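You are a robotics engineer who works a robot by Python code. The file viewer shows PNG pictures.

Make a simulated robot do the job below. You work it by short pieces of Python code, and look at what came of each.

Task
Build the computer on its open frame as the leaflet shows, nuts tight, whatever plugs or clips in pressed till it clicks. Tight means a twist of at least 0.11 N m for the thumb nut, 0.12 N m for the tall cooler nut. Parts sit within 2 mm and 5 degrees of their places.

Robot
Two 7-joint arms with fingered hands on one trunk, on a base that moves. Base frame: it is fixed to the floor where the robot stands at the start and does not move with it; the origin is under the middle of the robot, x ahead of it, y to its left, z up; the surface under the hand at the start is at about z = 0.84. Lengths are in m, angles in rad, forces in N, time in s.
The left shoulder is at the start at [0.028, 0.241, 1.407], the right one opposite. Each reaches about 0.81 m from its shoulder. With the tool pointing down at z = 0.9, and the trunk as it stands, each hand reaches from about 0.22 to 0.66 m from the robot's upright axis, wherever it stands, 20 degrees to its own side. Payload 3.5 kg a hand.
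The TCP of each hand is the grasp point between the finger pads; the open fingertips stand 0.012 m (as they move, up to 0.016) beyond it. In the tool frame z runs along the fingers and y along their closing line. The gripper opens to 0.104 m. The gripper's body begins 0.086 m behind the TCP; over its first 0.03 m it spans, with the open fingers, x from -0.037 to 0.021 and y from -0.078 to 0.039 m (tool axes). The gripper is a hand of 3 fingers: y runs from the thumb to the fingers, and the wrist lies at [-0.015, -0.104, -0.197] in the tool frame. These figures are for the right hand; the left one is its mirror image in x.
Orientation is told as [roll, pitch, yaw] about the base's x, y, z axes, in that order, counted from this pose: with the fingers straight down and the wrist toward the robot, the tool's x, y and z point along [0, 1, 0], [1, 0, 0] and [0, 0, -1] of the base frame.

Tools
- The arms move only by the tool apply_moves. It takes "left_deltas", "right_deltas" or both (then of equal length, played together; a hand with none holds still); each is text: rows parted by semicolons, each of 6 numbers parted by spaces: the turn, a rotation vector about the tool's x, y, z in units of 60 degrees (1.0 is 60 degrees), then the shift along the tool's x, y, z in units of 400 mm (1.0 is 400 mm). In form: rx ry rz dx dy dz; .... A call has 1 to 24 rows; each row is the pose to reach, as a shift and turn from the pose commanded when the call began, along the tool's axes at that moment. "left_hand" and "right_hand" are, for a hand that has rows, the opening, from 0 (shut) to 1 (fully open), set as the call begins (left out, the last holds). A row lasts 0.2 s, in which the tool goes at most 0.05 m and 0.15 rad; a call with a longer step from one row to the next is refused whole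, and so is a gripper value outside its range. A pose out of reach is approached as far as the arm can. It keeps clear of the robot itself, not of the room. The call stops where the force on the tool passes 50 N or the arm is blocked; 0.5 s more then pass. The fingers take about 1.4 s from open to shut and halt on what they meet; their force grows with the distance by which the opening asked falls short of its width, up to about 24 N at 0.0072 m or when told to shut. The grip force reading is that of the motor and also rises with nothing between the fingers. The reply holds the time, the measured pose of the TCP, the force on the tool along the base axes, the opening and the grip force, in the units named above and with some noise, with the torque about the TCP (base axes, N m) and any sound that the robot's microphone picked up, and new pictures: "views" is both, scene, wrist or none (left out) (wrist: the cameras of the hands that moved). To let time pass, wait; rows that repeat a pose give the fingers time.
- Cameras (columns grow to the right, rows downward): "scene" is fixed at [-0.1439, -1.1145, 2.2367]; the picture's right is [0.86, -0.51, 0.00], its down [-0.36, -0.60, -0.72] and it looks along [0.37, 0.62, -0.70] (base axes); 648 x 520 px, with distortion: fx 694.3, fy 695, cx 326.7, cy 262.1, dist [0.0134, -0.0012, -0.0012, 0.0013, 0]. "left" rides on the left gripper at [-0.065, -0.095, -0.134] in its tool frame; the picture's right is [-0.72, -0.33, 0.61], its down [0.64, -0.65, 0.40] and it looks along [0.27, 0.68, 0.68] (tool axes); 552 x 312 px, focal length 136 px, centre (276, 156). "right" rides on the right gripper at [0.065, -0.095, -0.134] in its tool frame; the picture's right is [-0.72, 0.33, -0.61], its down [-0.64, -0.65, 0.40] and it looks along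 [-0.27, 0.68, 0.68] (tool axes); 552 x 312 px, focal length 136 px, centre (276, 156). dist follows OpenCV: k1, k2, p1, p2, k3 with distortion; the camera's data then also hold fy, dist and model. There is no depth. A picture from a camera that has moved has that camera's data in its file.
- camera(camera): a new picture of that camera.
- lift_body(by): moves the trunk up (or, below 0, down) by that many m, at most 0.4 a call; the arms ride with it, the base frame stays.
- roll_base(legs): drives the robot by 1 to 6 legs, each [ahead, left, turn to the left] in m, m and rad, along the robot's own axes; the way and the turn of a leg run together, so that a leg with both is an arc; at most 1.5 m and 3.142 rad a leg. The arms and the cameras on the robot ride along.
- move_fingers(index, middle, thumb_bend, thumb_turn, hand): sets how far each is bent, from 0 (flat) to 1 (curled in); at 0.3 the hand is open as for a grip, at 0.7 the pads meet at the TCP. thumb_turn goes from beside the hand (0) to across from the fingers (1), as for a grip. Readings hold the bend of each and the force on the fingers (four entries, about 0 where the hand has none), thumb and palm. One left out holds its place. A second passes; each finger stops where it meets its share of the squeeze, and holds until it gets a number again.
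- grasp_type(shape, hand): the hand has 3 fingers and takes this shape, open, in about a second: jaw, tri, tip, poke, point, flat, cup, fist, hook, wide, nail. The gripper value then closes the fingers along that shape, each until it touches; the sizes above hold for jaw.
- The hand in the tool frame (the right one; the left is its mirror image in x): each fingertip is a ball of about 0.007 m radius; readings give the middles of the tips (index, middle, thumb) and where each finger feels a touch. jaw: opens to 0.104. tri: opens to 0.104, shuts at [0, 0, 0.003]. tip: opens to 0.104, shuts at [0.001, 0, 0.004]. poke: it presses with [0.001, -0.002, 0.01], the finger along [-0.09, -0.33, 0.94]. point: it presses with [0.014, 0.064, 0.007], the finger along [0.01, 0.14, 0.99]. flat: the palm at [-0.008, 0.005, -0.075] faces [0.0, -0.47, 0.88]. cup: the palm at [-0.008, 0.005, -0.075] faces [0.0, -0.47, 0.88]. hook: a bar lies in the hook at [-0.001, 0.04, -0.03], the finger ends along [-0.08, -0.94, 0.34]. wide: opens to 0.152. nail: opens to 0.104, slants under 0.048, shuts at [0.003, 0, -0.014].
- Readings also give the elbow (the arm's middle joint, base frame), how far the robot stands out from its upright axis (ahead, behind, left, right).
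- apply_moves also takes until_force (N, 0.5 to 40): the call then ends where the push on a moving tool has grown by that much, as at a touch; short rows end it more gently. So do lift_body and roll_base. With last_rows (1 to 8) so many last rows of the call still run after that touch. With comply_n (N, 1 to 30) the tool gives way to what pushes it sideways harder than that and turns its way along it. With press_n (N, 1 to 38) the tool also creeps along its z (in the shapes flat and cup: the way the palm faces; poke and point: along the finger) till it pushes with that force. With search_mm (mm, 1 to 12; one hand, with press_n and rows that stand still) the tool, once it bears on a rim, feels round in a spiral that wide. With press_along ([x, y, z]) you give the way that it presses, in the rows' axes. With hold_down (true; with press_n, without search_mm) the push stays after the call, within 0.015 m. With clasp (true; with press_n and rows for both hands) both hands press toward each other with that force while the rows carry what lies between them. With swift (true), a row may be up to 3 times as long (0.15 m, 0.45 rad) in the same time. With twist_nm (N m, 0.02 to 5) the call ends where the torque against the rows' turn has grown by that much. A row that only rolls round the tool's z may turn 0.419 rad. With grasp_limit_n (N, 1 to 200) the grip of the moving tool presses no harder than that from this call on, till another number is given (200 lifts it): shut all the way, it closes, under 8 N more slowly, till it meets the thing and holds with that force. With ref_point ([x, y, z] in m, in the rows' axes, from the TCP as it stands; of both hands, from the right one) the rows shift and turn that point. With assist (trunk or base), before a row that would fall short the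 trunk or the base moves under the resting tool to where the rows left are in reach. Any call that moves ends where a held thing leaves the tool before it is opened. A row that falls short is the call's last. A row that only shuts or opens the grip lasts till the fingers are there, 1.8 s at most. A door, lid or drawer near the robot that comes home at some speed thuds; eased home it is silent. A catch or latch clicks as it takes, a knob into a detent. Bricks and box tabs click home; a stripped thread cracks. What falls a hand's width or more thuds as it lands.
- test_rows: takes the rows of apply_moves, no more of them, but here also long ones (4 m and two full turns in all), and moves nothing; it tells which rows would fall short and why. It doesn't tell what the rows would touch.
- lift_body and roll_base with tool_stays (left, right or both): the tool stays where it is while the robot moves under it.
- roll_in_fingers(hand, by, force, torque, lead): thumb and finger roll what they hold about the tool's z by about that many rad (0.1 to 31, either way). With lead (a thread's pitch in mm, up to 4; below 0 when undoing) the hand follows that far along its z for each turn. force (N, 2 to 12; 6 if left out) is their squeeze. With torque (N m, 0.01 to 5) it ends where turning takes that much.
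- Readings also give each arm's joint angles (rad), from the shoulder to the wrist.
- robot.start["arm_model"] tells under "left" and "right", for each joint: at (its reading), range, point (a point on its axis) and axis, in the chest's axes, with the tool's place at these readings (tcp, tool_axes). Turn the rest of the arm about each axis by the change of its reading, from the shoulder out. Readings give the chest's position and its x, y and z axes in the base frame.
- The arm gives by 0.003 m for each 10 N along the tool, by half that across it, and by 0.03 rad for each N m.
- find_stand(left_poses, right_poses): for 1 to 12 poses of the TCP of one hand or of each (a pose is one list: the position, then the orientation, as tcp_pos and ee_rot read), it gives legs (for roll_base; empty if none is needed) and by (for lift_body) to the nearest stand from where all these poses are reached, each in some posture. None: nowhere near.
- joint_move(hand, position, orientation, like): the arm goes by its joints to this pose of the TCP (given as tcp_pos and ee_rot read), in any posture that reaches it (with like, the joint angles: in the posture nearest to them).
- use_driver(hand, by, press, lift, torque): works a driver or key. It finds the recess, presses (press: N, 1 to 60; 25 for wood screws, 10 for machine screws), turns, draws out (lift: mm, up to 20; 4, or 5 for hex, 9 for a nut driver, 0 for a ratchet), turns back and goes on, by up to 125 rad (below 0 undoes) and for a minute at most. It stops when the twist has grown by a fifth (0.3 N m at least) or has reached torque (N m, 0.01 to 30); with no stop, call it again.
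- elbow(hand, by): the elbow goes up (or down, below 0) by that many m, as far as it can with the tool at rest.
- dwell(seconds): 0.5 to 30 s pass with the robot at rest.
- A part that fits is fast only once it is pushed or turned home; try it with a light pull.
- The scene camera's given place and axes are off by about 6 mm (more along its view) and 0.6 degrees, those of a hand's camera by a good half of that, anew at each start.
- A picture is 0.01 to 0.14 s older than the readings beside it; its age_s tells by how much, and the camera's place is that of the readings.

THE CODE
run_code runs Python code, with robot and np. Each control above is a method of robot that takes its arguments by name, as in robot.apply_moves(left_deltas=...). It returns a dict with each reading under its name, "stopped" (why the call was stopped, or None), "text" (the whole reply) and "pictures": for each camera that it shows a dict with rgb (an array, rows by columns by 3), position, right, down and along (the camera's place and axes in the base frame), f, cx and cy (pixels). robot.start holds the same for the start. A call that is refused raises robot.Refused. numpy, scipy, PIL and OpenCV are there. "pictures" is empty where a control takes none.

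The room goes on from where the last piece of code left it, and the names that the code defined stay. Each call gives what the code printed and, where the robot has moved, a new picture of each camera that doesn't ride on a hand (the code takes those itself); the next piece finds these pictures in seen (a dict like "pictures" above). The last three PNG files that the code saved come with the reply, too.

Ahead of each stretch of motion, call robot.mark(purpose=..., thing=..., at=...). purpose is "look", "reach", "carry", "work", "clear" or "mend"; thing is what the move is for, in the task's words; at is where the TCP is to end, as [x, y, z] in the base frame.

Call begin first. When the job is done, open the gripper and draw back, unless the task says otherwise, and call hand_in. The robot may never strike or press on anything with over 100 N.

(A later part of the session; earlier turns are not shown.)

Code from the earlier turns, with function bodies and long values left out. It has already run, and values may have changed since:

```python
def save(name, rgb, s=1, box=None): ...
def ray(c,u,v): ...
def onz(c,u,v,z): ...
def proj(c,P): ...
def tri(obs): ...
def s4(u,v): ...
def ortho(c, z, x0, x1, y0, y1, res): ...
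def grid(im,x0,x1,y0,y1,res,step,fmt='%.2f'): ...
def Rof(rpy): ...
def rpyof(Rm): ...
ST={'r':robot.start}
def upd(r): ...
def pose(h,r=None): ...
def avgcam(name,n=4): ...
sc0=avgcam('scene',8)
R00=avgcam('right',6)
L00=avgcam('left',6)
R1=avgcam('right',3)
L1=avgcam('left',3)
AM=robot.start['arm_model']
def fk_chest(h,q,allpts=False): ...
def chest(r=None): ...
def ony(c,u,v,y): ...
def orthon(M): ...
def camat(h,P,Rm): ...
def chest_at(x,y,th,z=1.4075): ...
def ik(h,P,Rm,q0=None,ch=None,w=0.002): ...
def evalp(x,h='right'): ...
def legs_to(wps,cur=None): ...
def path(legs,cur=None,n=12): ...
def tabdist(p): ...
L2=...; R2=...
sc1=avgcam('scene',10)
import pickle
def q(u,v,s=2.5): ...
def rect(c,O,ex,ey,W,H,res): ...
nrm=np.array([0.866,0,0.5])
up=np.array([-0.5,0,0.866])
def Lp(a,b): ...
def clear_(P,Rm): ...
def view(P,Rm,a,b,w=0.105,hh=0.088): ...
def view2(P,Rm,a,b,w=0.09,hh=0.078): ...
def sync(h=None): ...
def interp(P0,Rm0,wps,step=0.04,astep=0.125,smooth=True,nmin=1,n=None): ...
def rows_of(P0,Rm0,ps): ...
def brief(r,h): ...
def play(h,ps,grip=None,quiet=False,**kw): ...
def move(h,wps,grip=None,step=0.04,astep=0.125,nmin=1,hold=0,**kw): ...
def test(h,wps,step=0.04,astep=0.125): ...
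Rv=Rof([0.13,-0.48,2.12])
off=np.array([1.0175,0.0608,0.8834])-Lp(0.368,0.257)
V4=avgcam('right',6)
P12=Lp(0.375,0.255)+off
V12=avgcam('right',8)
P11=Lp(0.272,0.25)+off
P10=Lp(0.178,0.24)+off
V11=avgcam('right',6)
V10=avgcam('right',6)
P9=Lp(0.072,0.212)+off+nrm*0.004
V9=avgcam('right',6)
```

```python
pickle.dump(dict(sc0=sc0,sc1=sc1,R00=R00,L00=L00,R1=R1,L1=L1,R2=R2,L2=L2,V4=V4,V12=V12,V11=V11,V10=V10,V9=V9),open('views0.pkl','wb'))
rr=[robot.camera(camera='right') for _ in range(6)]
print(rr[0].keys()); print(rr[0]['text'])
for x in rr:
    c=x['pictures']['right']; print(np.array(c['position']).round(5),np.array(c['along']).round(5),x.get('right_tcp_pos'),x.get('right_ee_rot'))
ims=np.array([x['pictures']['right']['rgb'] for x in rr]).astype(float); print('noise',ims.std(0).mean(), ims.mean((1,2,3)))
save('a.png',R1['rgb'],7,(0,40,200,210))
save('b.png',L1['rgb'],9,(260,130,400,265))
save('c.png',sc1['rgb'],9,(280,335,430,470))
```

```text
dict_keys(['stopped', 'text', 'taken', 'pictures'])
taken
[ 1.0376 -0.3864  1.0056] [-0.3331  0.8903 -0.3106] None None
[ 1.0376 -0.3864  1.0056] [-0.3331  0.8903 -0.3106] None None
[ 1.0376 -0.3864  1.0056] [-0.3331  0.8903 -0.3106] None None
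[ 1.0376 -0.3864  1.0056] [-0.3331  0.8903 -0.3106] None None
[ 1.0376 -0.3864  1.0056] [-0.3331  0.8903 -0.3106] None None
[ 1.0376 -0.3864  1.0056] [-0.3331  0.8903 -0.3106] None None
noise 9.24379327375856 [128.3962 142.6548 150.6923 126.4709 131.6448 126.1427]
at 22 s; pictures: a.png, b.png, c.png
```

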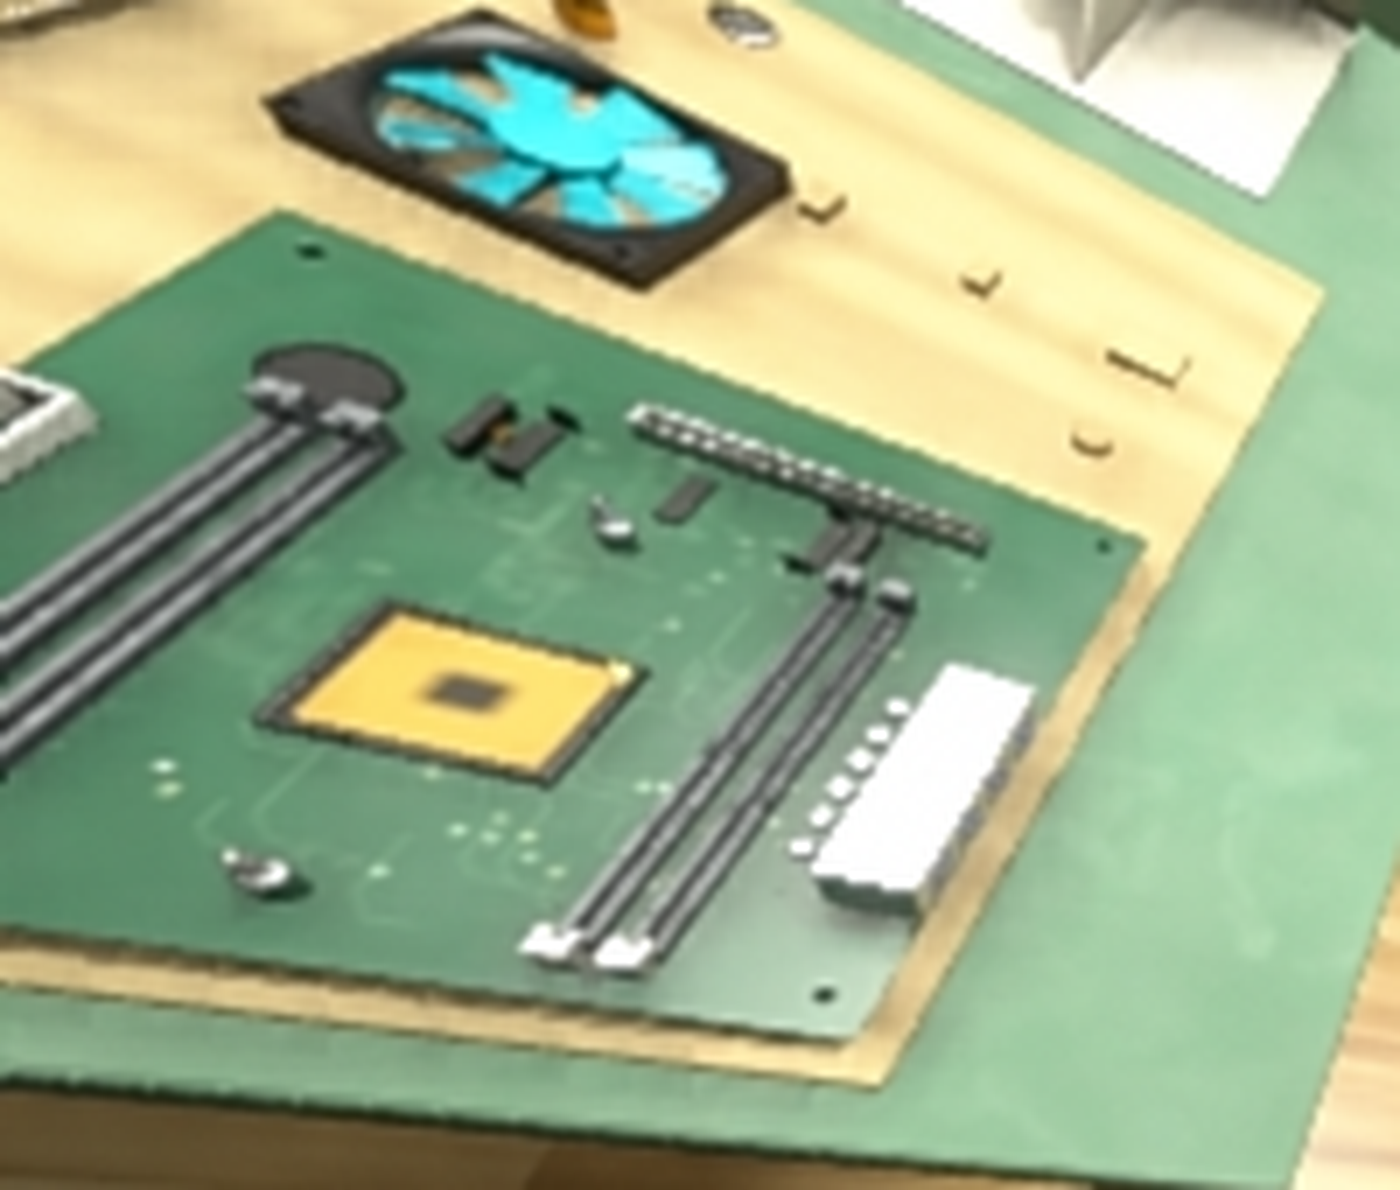

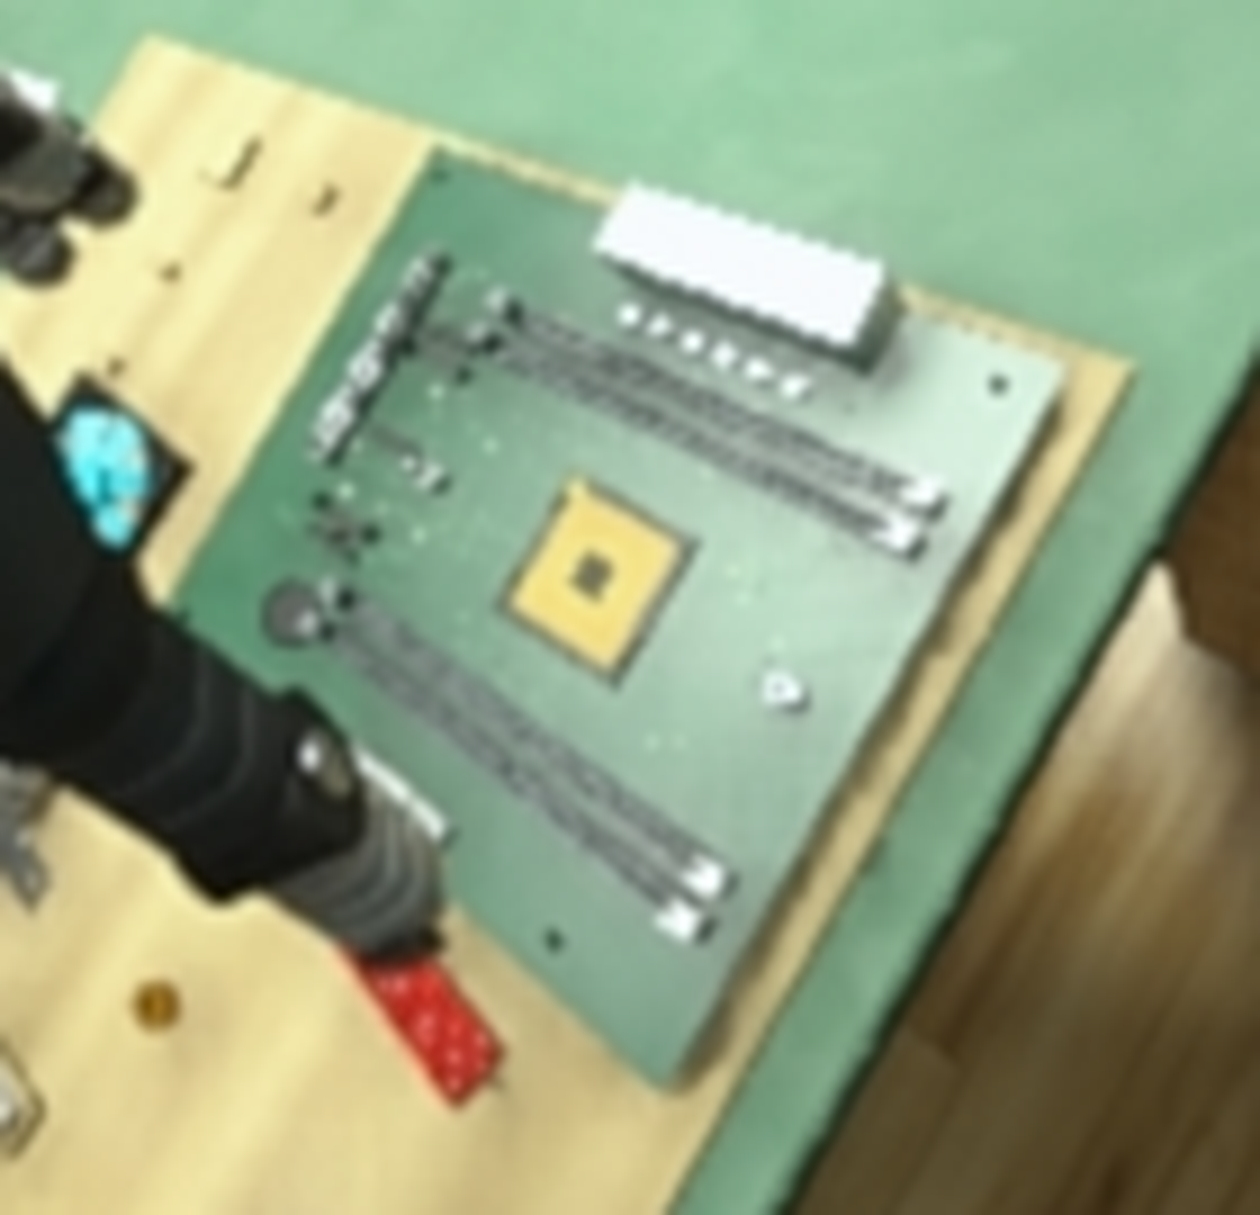

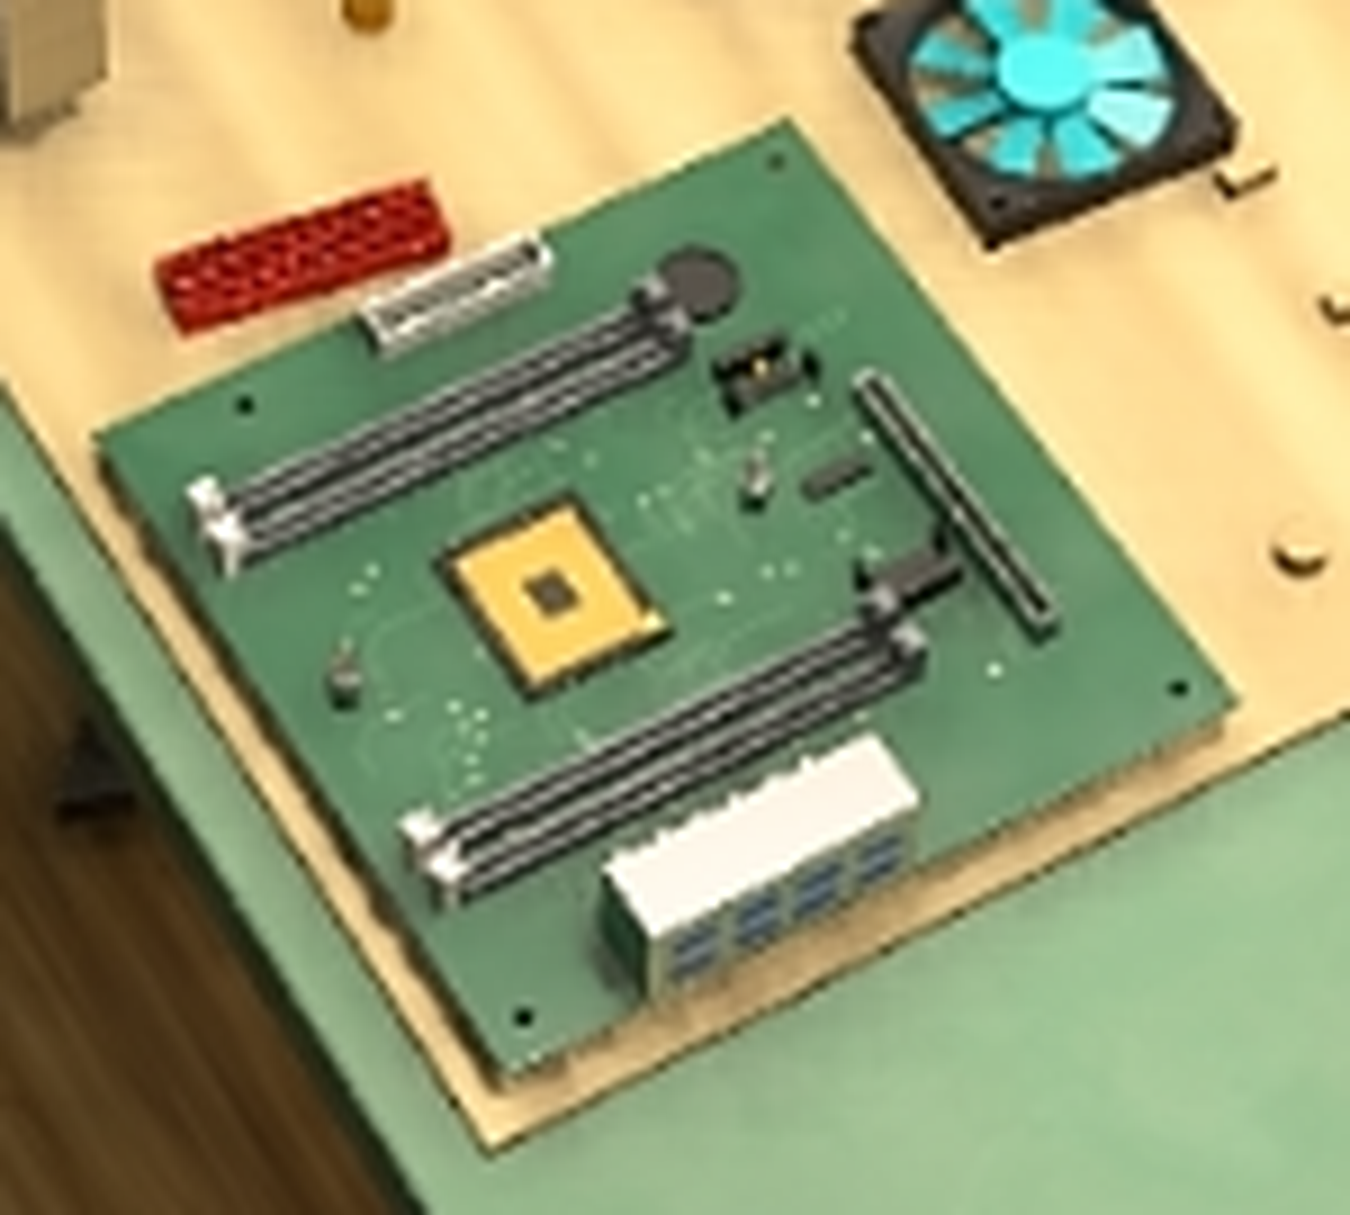

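```python
def cr(u,v,s,x0,y0): return x0+(u+0.5)/s-0.5,y0+(v+0.5)/s-0.5
fa=lambda u,v:(R1,*cr(u,v,7,0,40)); fb=lambda u,v:(L1,*cr(u,v,9,260,130)); fc=lambda u,v:(sc1,*cr(u,v,9,280,335))
F={'h_nr':[fa(825,995),fb(997,384),fc(524,1016)],'h_fr':[fa(1103,546),fb(441,176),fc(1179,688)],'h_fl':[fa(311,251),fc(777,162)],'h_nl':[fb(554,940),fc(245,405)],
'c_nr':[fa(850,1042),fb(1068,370),fc(507,1078)],'c_fr':[fa(1150,540),fb(436,146),fc(1242,702)],'c_fl':[fa(280,208),fc(788,116)],'c_nl':[fb(665,1092),fc(90,436)],
'sock':[fa(467,692),fb(591,573),fc(551,592)],'io1':[fa(812,875),fb(857,342),fc(603,868)],'io2':[fa(916,892),fb(888,263),fc(652,935)],'io3':[fa(1037,686),fb(632,180),fc(920,797)],'io4':[fa(952,662),fb(592,245),fc(872,733)],
'bat':[fa(327,376),fb(293,612),fc(699,281)],'l1':[fa(620,945),fb(922,494),fc(447,866)],'l2':[fa(553,940),fb(897,533),fc(422,826)]}
for k,o in F.items(): print(k,*tri(o),'| hands only',tri([x for x in o if x[0] is not sc1])[0] if len(o)==3 else '')
fd=lambda u,v:cr(u,v,7,185,85)
for k,(u,v) in dict(c1=(73,510),c2=(332,843),c3=(805,678),c4=(528,367),s1=(228,540),s2=(351,785),s3=(735,651),s4=(547,436)).items(): print(k,onz(sc1,*fd(u,v),0.862))
for h,c,r_ in (('right',V9,ST['r']),('right',R00,robot.start),('left',L00,robot.start)):
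    p,Rm=pose(h,r_); print(Rm.T@(c['position']-p),Rm.T@c['right'],Rm.T@c['down'],Rm.T@c['along'])
```

```text
h_nr [ 0.3041 -0.4207  0.8697] [0.0027, 0.0031, 0.0057] | hands only [ 0.3063 -0.4208  0.873 ]
h_fr [ 0.4949 -0.425   0.8709] [0.002, 0.0008, 0.0028] | hands only [ 0.4951 -0.4244  0.8727]
h_fl [ 0.486  -0.2472  0.8944] [0.0013, 0.0013] | hands only 
h_nl [ 0.3265 -0.2389  0.8903] [0.0032, 0.0032] | hands only 
c_nr [ 0.2925 -0.4311  0.8661] [0.0025, 0.0034, 0.0055] | hands only [ 0.2942 -0.4309  0.8715]
c_fr [ 0.5067 -0.4362  0.8688] [0.0022, 0.0003, 0.0021] | hands only [ 0.5074 -0.4358  0.8695]
c_fl [ 0.4989 -0.2339  0.8911] [0.0019, 0.0019] | hands only 
c_nl [ 0.2885 -0.2275  0.8896] [0.0051, 0.0051] | hands only 
sock [ 0.369  -0.3253  0.8818] [0.0027, 0.0015, 0.004] | hands only [ 0.3721 -0.3249  0.8796]
io1 [ 0.3302 -0.4113  0.9005] [0.0022, 0.0014, 0.0037] | hands only [ 0.3318 -0.4113  0.9014]
io2 [ 0.331  -0.4336  0.9016] [0.0017, 0.0028, 0.0045] | hands only [ 0.3328 -0.4335  0.9032]
io3 [ 0.4073 -0.4349  0.9033] [0.0027, 0.0011, 0.0037] | hands only [ 0.4092 -0.4345  0.9038]
io4 [ 0.4088 -0.4122  0.9011] [0.0024, 0.0017, 0.0041] | hands only [ 0.4115 -0.4119  0.9004]
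bat [ 0.4509 -0.2637  0.8848] [0.0024, 0.0018, 0.001] | hands only [ 0.4533 -0.2628  0.8815]
l1 [ 0.3044 -0.3832  0.8862] [0.0042, 0.0019, 0.0058] | hands only [ 0.3064 -0.3834  0.8902]
l2 [ 0.3041 -0.3716  0.8875] [0.0029, 0.0025, 0.0054] | hands only [ 0.3065 -0.372   0.8891]
c1 [0.4623 0.7683 0.862 ]
c2 [0.4617 0.4759 0.862 ]
c3 [0.7007 0.4727 0.862 ]
c4 [0.7055 0.7647 0.862 ]
s1 [0.5163 0.7078 0.862 ]
s2 [0.4866 0.5088 0.862 ]
s3 [0.6827 0.5072 0.862 ]
s4 [0.6865 0.7066 0.862 ]
[ 0.0635 -0.0945 -0.1342] [-0.7192  0.3258 -0.6137] [-0.6407 -0.6528  0.4042] [-0.2689  0.684   0.6782]
[ 0.0646 -0.095  -0.1339] [-0.7194  0.3254 -0.6137] [-0.6408 -0.6519  0.4056] [-0.2681  0.685   0.6774]
[-0.0666 -0.0955 -0.1347] [-0.7186 -0.3279  0.6132] [ 0.6418 -0.6523  0.4033] [0.2677 0.6833 0.6792]
at 22 s; pictures: none, as the robot has not moved
```

```python
VIEWS={'R00':('right',R00),'L00':('left',L00),'R1':('right',R1),'L1':('left',L1),'R2':('right',R2),'L2':('left',L2),'V4':('right',V4),'V12':('right',V12),'V11':('right',V11),'V10':('right',V10),'V9':('right',V9),'S':('scene',sc1)}
MOUNTLOG={'left':[],'right':[]}
def snap(name,h,n=5):
    c=avgcam(h,n); VIEWS[name]=(h,c)
    if h!='scene':
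        p,Rm=pose(h); MOUNTLOG[h].append(np.r_[Rm.T@(c['position']-p),Rm.T@c['right'],Rm.T@c['down'],Rm.T@c['along']])
        c['reading']={k:v for k,v in ST['r'].items() if k.startswith(h)}
    return c
def rframe(x,y,z):
    X,Y,th=ST['r']['robot x, y, heading']; return np.array([X+x*np.cos(th)-y*np.sin(th),Y+x*np.sin(th)+y*np.cos(th),z])
th=ST['r']['robot x, y, heading'][2]
Pn=rframe(0.40,-0.17,1.10); Rn=Rof([0,0,th])
print(test('right',[(Pn,Rn)]))
robot.mark(purpose='clear',thing='leaflet',at=Pn.tolist())
r=move('right',[(Pn,Rn)])
snap('R3','right'); snap('L3','left')
lg=legs_to([(1.0,-1.03,1.1),(0.12,-0.98,0.25)])
p=path(lg); print(np.round(lg,3), tabdist(p).min(), p[:,1].min())
if tabdist(p).min()>0.31 and not r['stopped']:
    robot.mark(purpose='reach',thing='mainboard',at=[0.37,-0.42,0.89])
    r=upd(robot.roll_base(legs=lg)); sync(); print(r['stopped'],r['robot x, y, heading'],r['left_tcp_pos'],r['right_tcp_pos'])
    snap('R4','right'); snap('L4','left')
    save('r.png',VIEWS['R4'][1]['rgb'],2.5);save('l.png',VIEWS['L4'][1]['rgb'],2.5)
```

```text
every row is in reach
right fingertips at the last pose, as now bent (base frame): [[1.137, -0.096, 1.096], [1.148, -0.083, 1.095], [1.226, -0.172, 1.097]]
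t 24.1 stop: None | P [ 1.1821 -0.1317  1.0998] rpy [ 0.004 -0.006  2.391] F [-0.3, 0.9, -0.2] T [-0.03, 0.0, -0.02] w 0.1038 gf 0.1 [0.0, 0.0, 0.0, 0.0, 0.1, 0.1]
    right joints allow a turn about the tool's z of : [0.349, -4.189]
[[-0.462  0.471 -1.288]
 [-0.676  0.607 -0.85 ]] 0.377662371877955 -1.1018037404069885
None [0.1255, -0.9707, 0.269] [0.4137, -0.6797, 1.1053] [0.552, -1.0314, 1.0998]
at 32 s; pictures: scene, r.png, l.png
```

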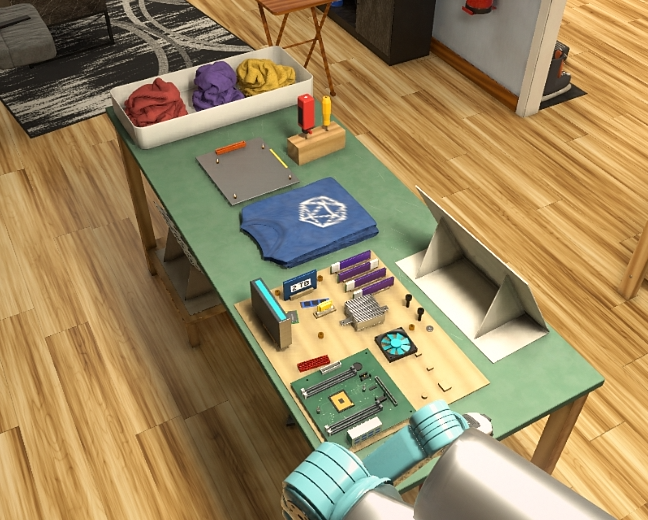

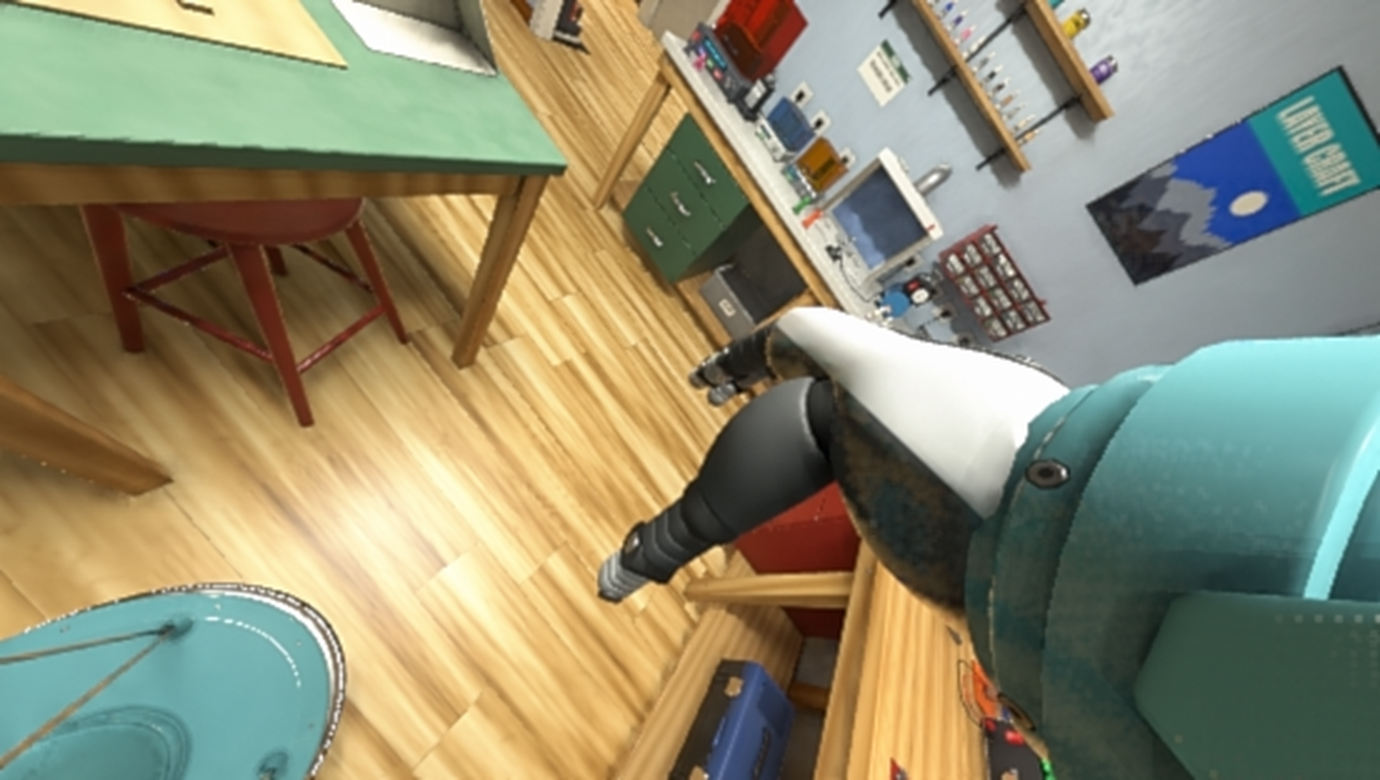

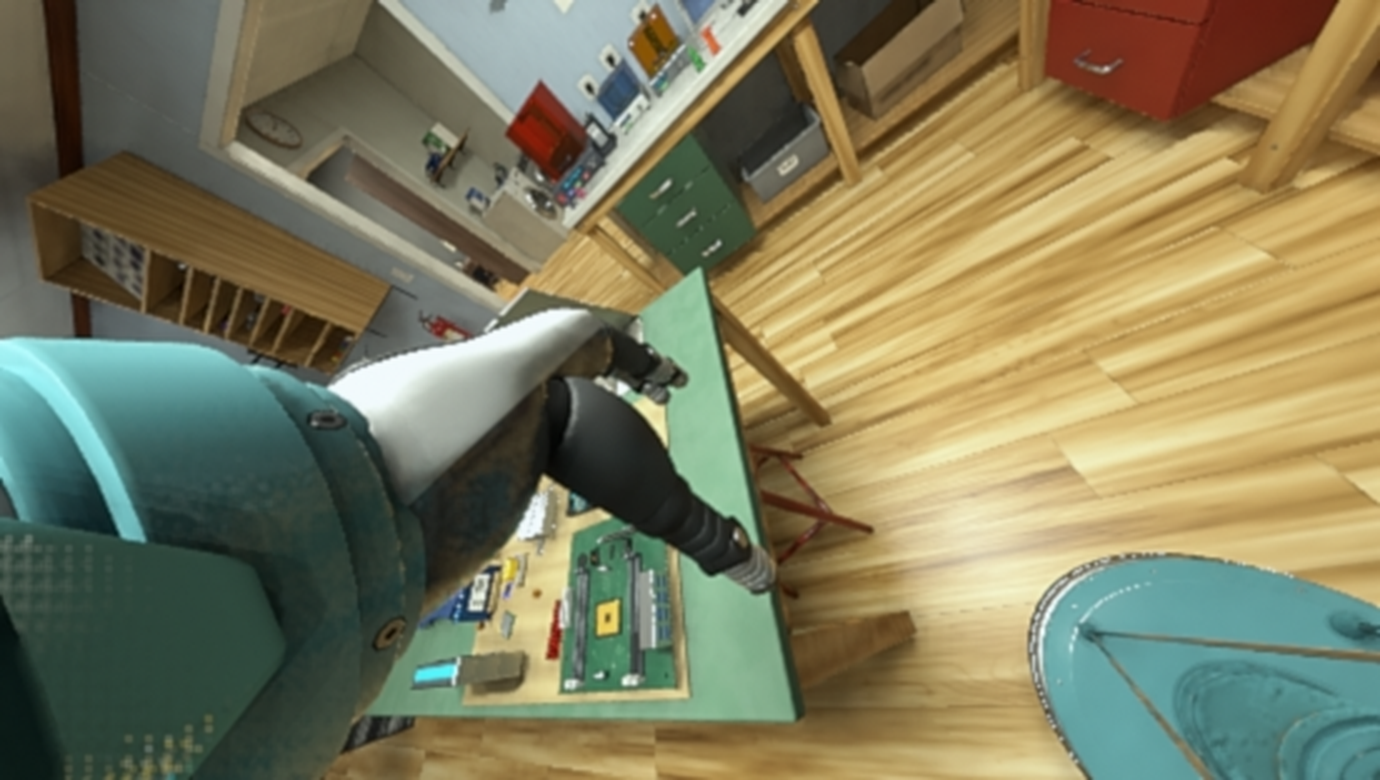

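```python
def ikpath(h,ps,q0,ch):
    out=[]
    for P,Rm in ps:
        q0,e=ik(h,P,Rm,q0,ch,w=0.01); q0,e=ik(h,P,Rm,q0,ch,w=0.001); out.append((q0,e))
    return out
def margin(h,qq):
    rg=np.array(AM[h]['range']); return np.minimum(qq-rg[:,0],rg[:,1]-qq)
def elb(h,qq,ch): return ch[0]+ch[1]@fk_chest(h,qq,True)[2][3]
print(ST['r']['chest position'],ST['r']['right_joint angles'],ST['r']['right_elbow'])
q0=np.array(ST['r']['right_joint angles'])
for name,T in (('pick',np.array([0.37,-0.423,0.89])),('place',np.array([0.565,0.49,0.89]))):
  for dy in (0.0,0.1,0.2,0.3):
    for cz in (1.385,1.30):
        ch=chest_at(-0.01,T[1]+dy,0,cz)
        P0=np.array([0.39,T[1]+dy-0.17,cz-0.285])
        o=ikpath('right',interp(P0,Rof([0,0,0]),[(T,Rof([0,0,np.pi/2]))],n=6),q0,ch)
        print(name,dy,cz,round(o[-1][1],4),o[-1][0].round(2),margin('right',o[-1][0]).min().round(2),elb('right',o[-1][0],ch).round(2))
```

```text
[0.1355, -0.9677, 1.3861] [0.414, 0.513, -0.571, 2.335, 0.271, -1.819, 0.778] [0.3732, -1.2913, 1.1438]
pick 0.0 1.385 0.0 [ 0.58  0.27 -1.01  1.33  1.1  -1.02 -0.91] 0.67 [ 0.19 -0.72  1.14]
pick 0.0 1.3 0.0 [ 0.62  0.32 -0.94  1.6   1.07 -1.22 -0.71] 0.72 [ 0.2  -0.74  1.07]
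pick 0.1 1.385 0.0 [ 0.5   0.49 -0.89  1.44  1.24 -1.07 -1.08] 0.89 [ 0.16 -0.68  1.15]
pick 0.1 1.3 0.0 [ 0.54  0.55 -0.8   1.71  1.22 -1.25 -0.87] 0.76 [ 0.17 -0.7   1.08]
pick 0.2 1.385 0.0 [ 0.42  0.65 -0.73  1.43  1.39 -1.14 -1.31] 0.87 [ 0.14 -0.63  1.16]
pick 0.2 1.3 0.0 [ 0.44  0.73 -0.63  1.69  1.39 -1.3  -1.1 ] 0.71 [ 0.13 -0.65  1.09]
pick 0.3 1.385 0.0 [ 0.37  0.75 -0.57  1.28  1.51 -1.26 -1.57] 0.75 [ 0.12 -0.56  1.17]
pick 0.3 1.3 0.0 [ 0.36  0.85 -0.45  1.55  1.53 -1.39 -1.36] 0.62 [ 0.11 -0.58  1.11]
place 0.0 1.385 0.0486 [ 1.   -0.17 -0.65  0.2   1.2  -0.9  -1.62] 0.16 [0.28 0.32 1.24]
place 0.0 1.3 0.0229 [ 1.14 -0.17 -0.64  0.2   1.19 -1.09 -1.51] 0.16 [0.29 0.32 1.19]
place 0.1 1.385 0.038 [ 1.01 -0.01 -0.62  0.2   1.26 -1.03 -1.75] 0.16 [0.28 0.37 1.24]
place 0.1 1.3 0.0128 [ 1.15 -0.01 -0.61  0.2   1.24 -1.23 -1.65] 0.16 [0.3  0.37 1.19]
place 0.2 1.385 0.0388 [ 1.01  0.14 -0.58  0.2   1.28 -1.13 -1.88] 0.16 [0.28 0.42 1.24]
place 0.2 1.3 0.0142 [ 1.15  0.16 -0.58  0.2   1.27 -1.33 -1.79] 0.16 [0.3  0.42 1.19]
place 0.3 1.385 0.0505 [ 1.    0.29 -0.52  0.2   1.28 -1.19 -2.01] 0.16 [0.28 0.48 1.24]
place 0.3 1.3 0.0266 [ 1.14  0.31 -0.54  0.2   1.27 -1.38 -1.92] 0.16 [0.29 0.47 1.19]
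at 32 s; pictures: none, as the robot has not moved
```

```python
print(onz(sc1,193,346,0),onz(sc1,290,424,0),onz(sc1,153,275,0))
for uv in [(100,378),(60,365),(150,365),(190,345),(20,270)]: print(uv,ony(sc0,*uv,-0.17),ony(sc0,*uv,-0.12))
save('a.png',sc1['rgb'],5,(100,150,330,450))
save('b.png',sc0['rgb'],3,(0,120,300,520))
save('c.png',VIEWS['L3'][1]['rgb'],2)
for name,T in (('place',np.array([0.565,0.49,0.89])),('farnut',np.array([0.68,0.70,0.88]))):
  for hd in (0.3,0.6,0.9):
   for dy in (-0.15,0.0,0.15):
    for cz in (1.385,1.30):
        ch=chest_at(0.0,T[1]+dy,hd,cz)
        P0=ch[0]+ch[1]@np.array([0.39,-0.17,-0.285])
        o=ikpath('right',interp(P0,Rof([0,0,hd]),[(T,Rof([0,0,np.pi/2 if name=='place' else 0.3]))],n=4),q0,ch)
        print(name,hd,dy,cz,round(o[-1][1],4),o[-1][0].round(2),margin('right',o[-1][0]).min().round(2),elb('right',o[-1][0],ch).round(2))
```

```text
[0.3129 0.7265 0.    ] [0.4776 0.1951 0.    ] [0.319  1.2029 0.    ]
(100, 378) [-0.1048 -0.17    1.1124] [-0.1027 -0.12    1.0529]
(60, 365) [-0.1626 -0.17    1.1929] [-0.1636 -0.12    1.1376]
(150, 365) [-0.0052 -0.17    1.0878] [ 0.0021 -0.12    1.027 ]
(190, 345) [ 0.0847 -0.17    1.0962] [ 0.0968 -0.12    1.0358]
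(20, 270) [-0.1608 -0.17    1.4421] [-0.1617 -0.12    1.4001]
place 0.3 -0.15 1.385 0.0324 [ 0.99 -0.14 -0.58  0.2   1.14 -0.8  -1.4 ] 0.16 [0.33 0.25 1.24]
place 0.3 -0.15 1.3 0.0054 [ 1.13 -0.14 -0.57  0.2   1.11 -1.   -1.29] 0.16 [0.35 0.26 1.19]
place 0.3 0.0 1.385 0.0 [ 0.87  0.17 -0.57  0.45  1.25 -1.07 -1.48] 0.42 [0.34 0.3  1.2 ]
place 0.3 0.0 1.3 0.0 [ 0.81  0.34 -0.6   0.98  1.2  -1.24 -1.11] 0.74 [0.33 0.25 1.11]
place 0.3 0.15 1.385 0.0 [ 0.71  0.48 -0.48  0.66  1.37 -1.22 -1.61] 0.63 [0.32 0.36 1.19]
place 0.3 0.15 1.3 0.0 [ 0.66  0.62 -0.44  1.08  1.36 -1.36 -1.31] 0.64 [0.31 0.31 1.11]
place 0.6 -0.15 1.385 0.0 [ 0.75  0.28 -0.58  0.72  1.18 -0.94 -1.1 ] 0.68 [0.37 0.22 1.18]
place 0.6 -0.15 1.3 0.0 [ 0.73  0.42 -0.58  1.11  1.11 -1.12 -0.8 ] 0.82 [0.39 0.18 1.1 ]
place 0.6 0.0 1.385 0.0 [ 0.44  0.65 -0.47  1.13  1.36 -1.   -1.14] 1.0 [0.36 0.24 1.17]
place 0.6 0.0 1.3 0.0 [ 0.43  0.76 -0.39  1.42  1.32 -1.15 -0.9 ] 0.86 [0.37 0.21 1.1 ]
place 0.6 0.15 1.385 0.0 [ 0.16  0.85 -0.22  1.13  1.6  -1.09 -1.44] 0.92 [0.33 0.31 1.19]
place 0.6 0.15 1.3 0.0 [ 0.05  0.97 -0.05  1.42  1.58 -1.2  -1.21] 0.81 [0.33 0.27 1.13]
place 0.9 -0.15 1.385 0.0 [ 0.35  0.72 -0.46  1.22  1.27 -0.83 -0.81] 1.12 [0.42 0.17 1.17]
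place 0.9 -0.15 1.3 0.0 [ 0.33  0.83 -0.35  1.5   1.21 -1.01 -0.59] 1.0 [0.43 0.15 1.11]
place 0.9 0.0 1.385 0.0 [-0.14  0.98 -0.18  1.41  1.61 -0.75 -1.06] 1.01 [0.4  0.21 1.21]
place 0.9 0.0 1.3 0.0 [-0.31  1.04  0.13  1.68  1.51 -0.91 -0.84] 0.84 [0.4  0.18 1.15]
place 0.9 0.15 1.385 0.0 [-0.53  0.84  0.39  1.31  1.72 -1.02 -1.49] 0.62 [0.34 0.31 1.21]
place 0.9 0.15 1.3 0.0 [-0.63  0.79  0.7   1.58  1.59 -1.24 -1.27] 0.52 [0.32 0.29 1.13]
farnut 0.3 -0.15 1.385 0.0691 [ 0.98 -0.18 -0.72  0.2   0.03 -0.42  0.73] 0.16 [0.32 0.47 1.23]
farnut 0.3 -0.15 1.3 0.0359 [ 1.11 -0.21 -0.67  0.2   0.15 -0.59  0.58] 0.16 [0.33 0.48 1.18]
farnut 0.3 0.0 1.385 0.0165 [ 0.96  0.01 -0.59  0.2   0.36 -0.43  0.24] 0.16 [0.34 0.57 1.23]
farnut 0.3 0.0 1.3 0.0 [ 0.91  0.16 -0.62  0.72  0.36 -0.86  0.35] 0.56 [0.34 0.52 1.13]
farnut 0.3 0.15 1.385 0.0 [ 0.8   0.33 -0.51  0.51  0.7  -0.57 -0.12] 0.47 [0.33 0.61 1.2 ]
farnut 0.3 0.15 1.3 0.0 [ 0.72  0.48 -0.48  1.01  0.58 -0.91  0.13] 0.89 [0.32 0.56 1.11]
farnut 0.6 -0.15 1.385 0.0134 [ 0.96  0.06 -0.58  0.2   0.11 -0.5   0.68] 0.16 [0.37 0.51 1.23]
farnut 0.6 -0.15 1.3 0.0 [ 0.88  0.21 -0.57  0.77  0.18 -0.95  0.65] 0.61 [0.39 0.46 1.12]
farnut 0.6 0.0 1.385 0.0 [ 0.56  0.48 -0.48  0.95  0.33 -0.76  0.53] 0.88 [0.36 0.5  1.16]
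farnut 0.6 0.0 1.3 0.0 [ 0.54  0.58 -0.41  1.28  0.37 -1.05  0.54] 0.96 [0.37 0.47 1.09]
farnut 0.6 0.15 1.385 0.0 [ 0.29  0.76 -0.32  1.1   0.65 -0.66  0.3 ] 1.06 [0.34 0.55 1.17]
farnut 0.6 0.15 1.3 0.0 [ 0.22  0.85 -0.17  1.4   0.65 -0.92  0.36] 1.09 [0.34 0.52 1.11]
farnut 0.9 -0.15 1.385 0.0 [ 0.51  0.5  -0.39  0.97  0.16 -0.86  0.82] 0.91 [0.41 0.46 1.16]
farnut 0.9 -0.15 1.3 0.0 [ 0.48  0.6  -0.32  1.3   0.23 -1.14  0.79] 0.86 [0.42 0.43 1.08]
farnut 0.9 0.0 1.385 0.0 [ 0.06  0.77 -0.16  1.31  0.36 -0.79  0.77] 1.18 [0.39 0.47 1.17]
farnut 0.9 0.0 1.3 0.0 [-0.02  0.86  0.    1.59  0.44 -1.04  0.73] 0.92 [0.4  0.45 1.1 ]
farnut 0.9 0.15 1.385 0.0 [-0.39  0.91  0.15  1.33  0.68 -0.54  0.53] 0.77 [0.37 0.54 1.21]
farnut 0.9 0.15 1.3 0.0 [-0.5   0.84  0.51  1.61  0.71 -0.86  0.39] 0.65 [0.34 0.52 1.12]
at 32 s; pictures: a.png, b.png, c.png
```

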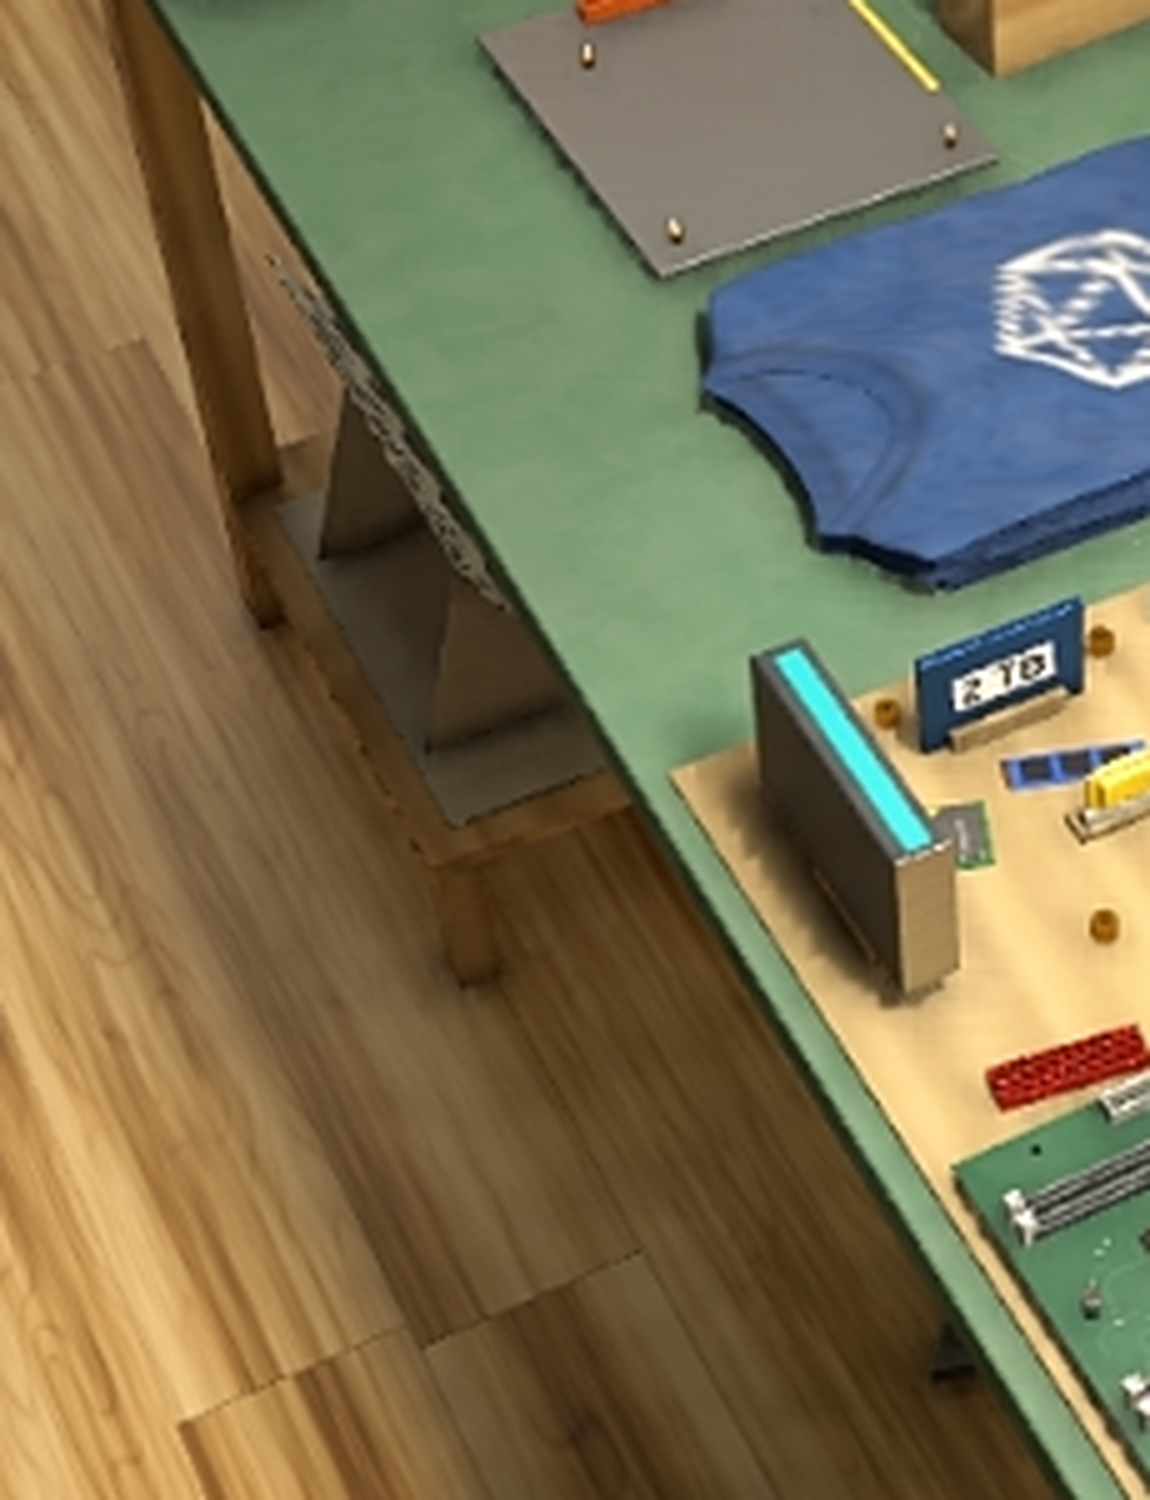

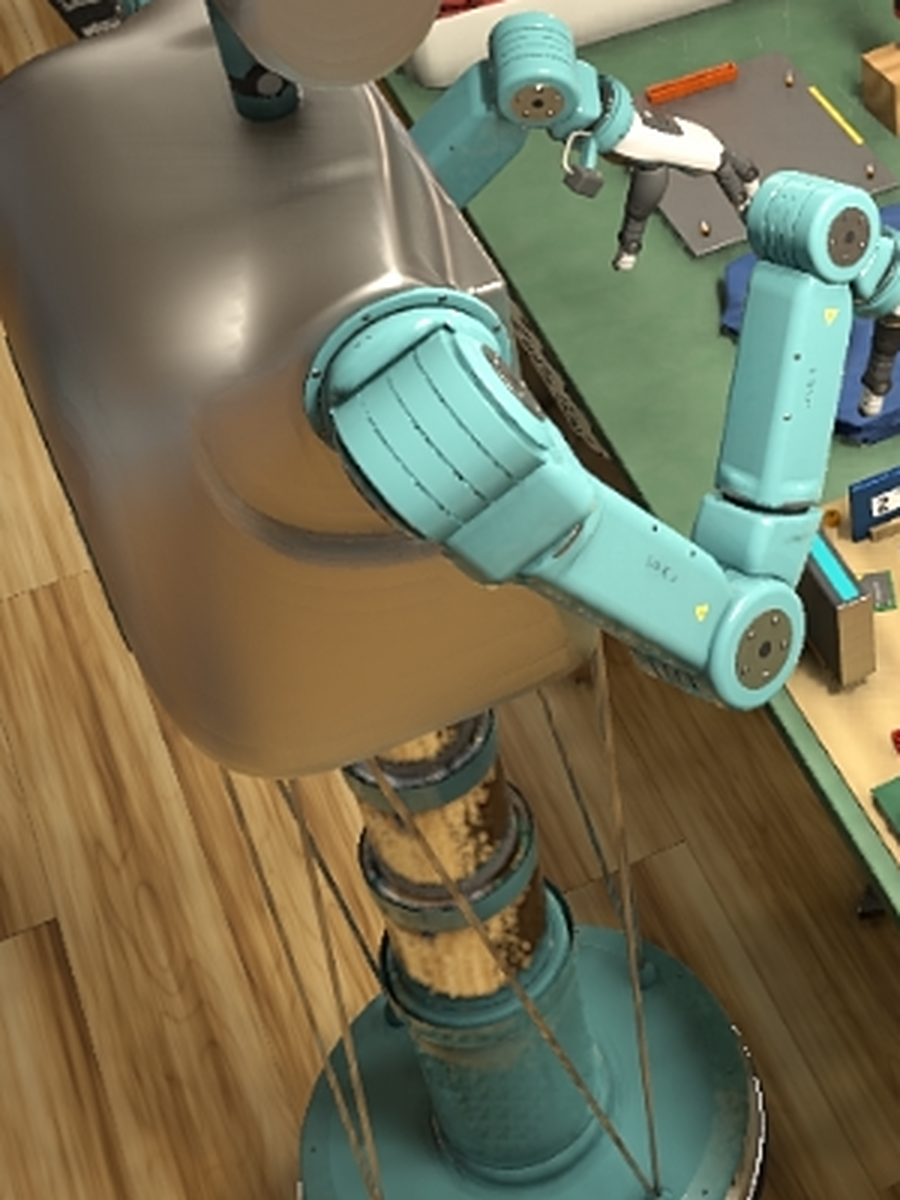

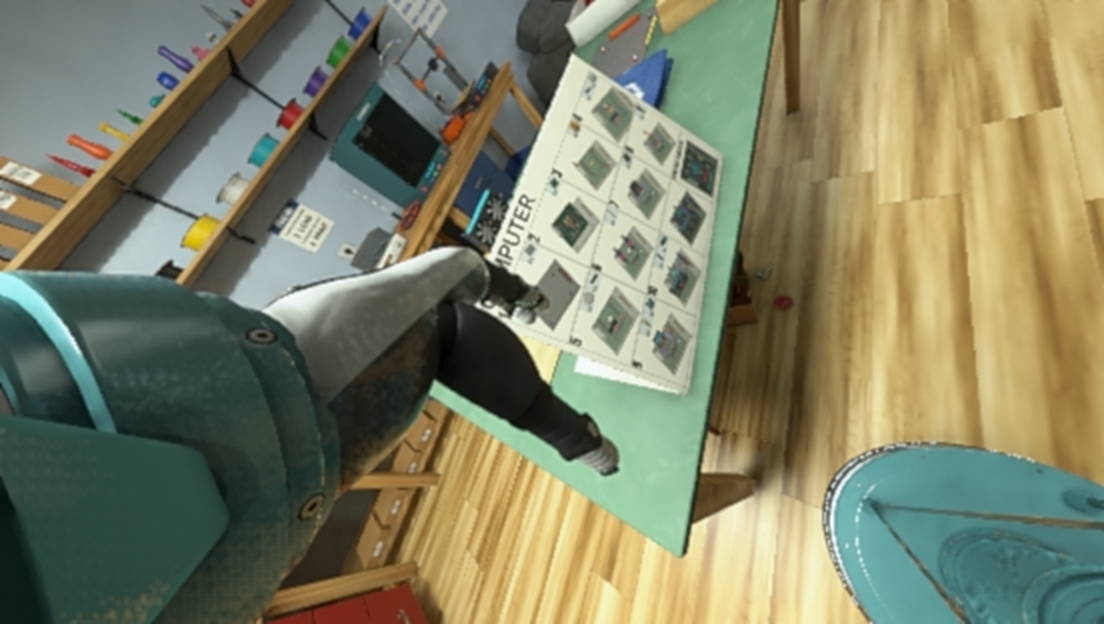

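```python
lg=legs_to([(-0.03,-0.72,0.45),(-0.01,-0.42,0.55)])
p=path(lg); print(np.round(lg,3), tabdist(p).min(), np.hypot(p[:,0]-0.30,p[:,1]+0.53).min())
robot.mark(purpose='reach',thing='mainboard',at=[0.37,-0.42,0.89])
r=upd(robot.roll_base(legs=lg)); sync(); print(r['stopped'],r['robot x, y, heading'],r['left_tcp_pos'],r['right_tcp_pos'])
snap('R5','right'); snap('L5','left')
save('r.png',VIEWS['R5'][1]['rgb'],2.5);save('l.png',VIEWS['L5'][1]['rgb'],2.5)
```

```text
[[-0.057  0.29   0.181]
 [ 0.161  0.254  0.1  ]] 0.27000141619470447 0.31348610034862
None [-0.0095, -0.4227, 0.54] [0.19, -0.0662, 1.1048] [0.4188, -0.3664, 1.1017]
at 36 s; pictures: scene, r.png, l.png
```

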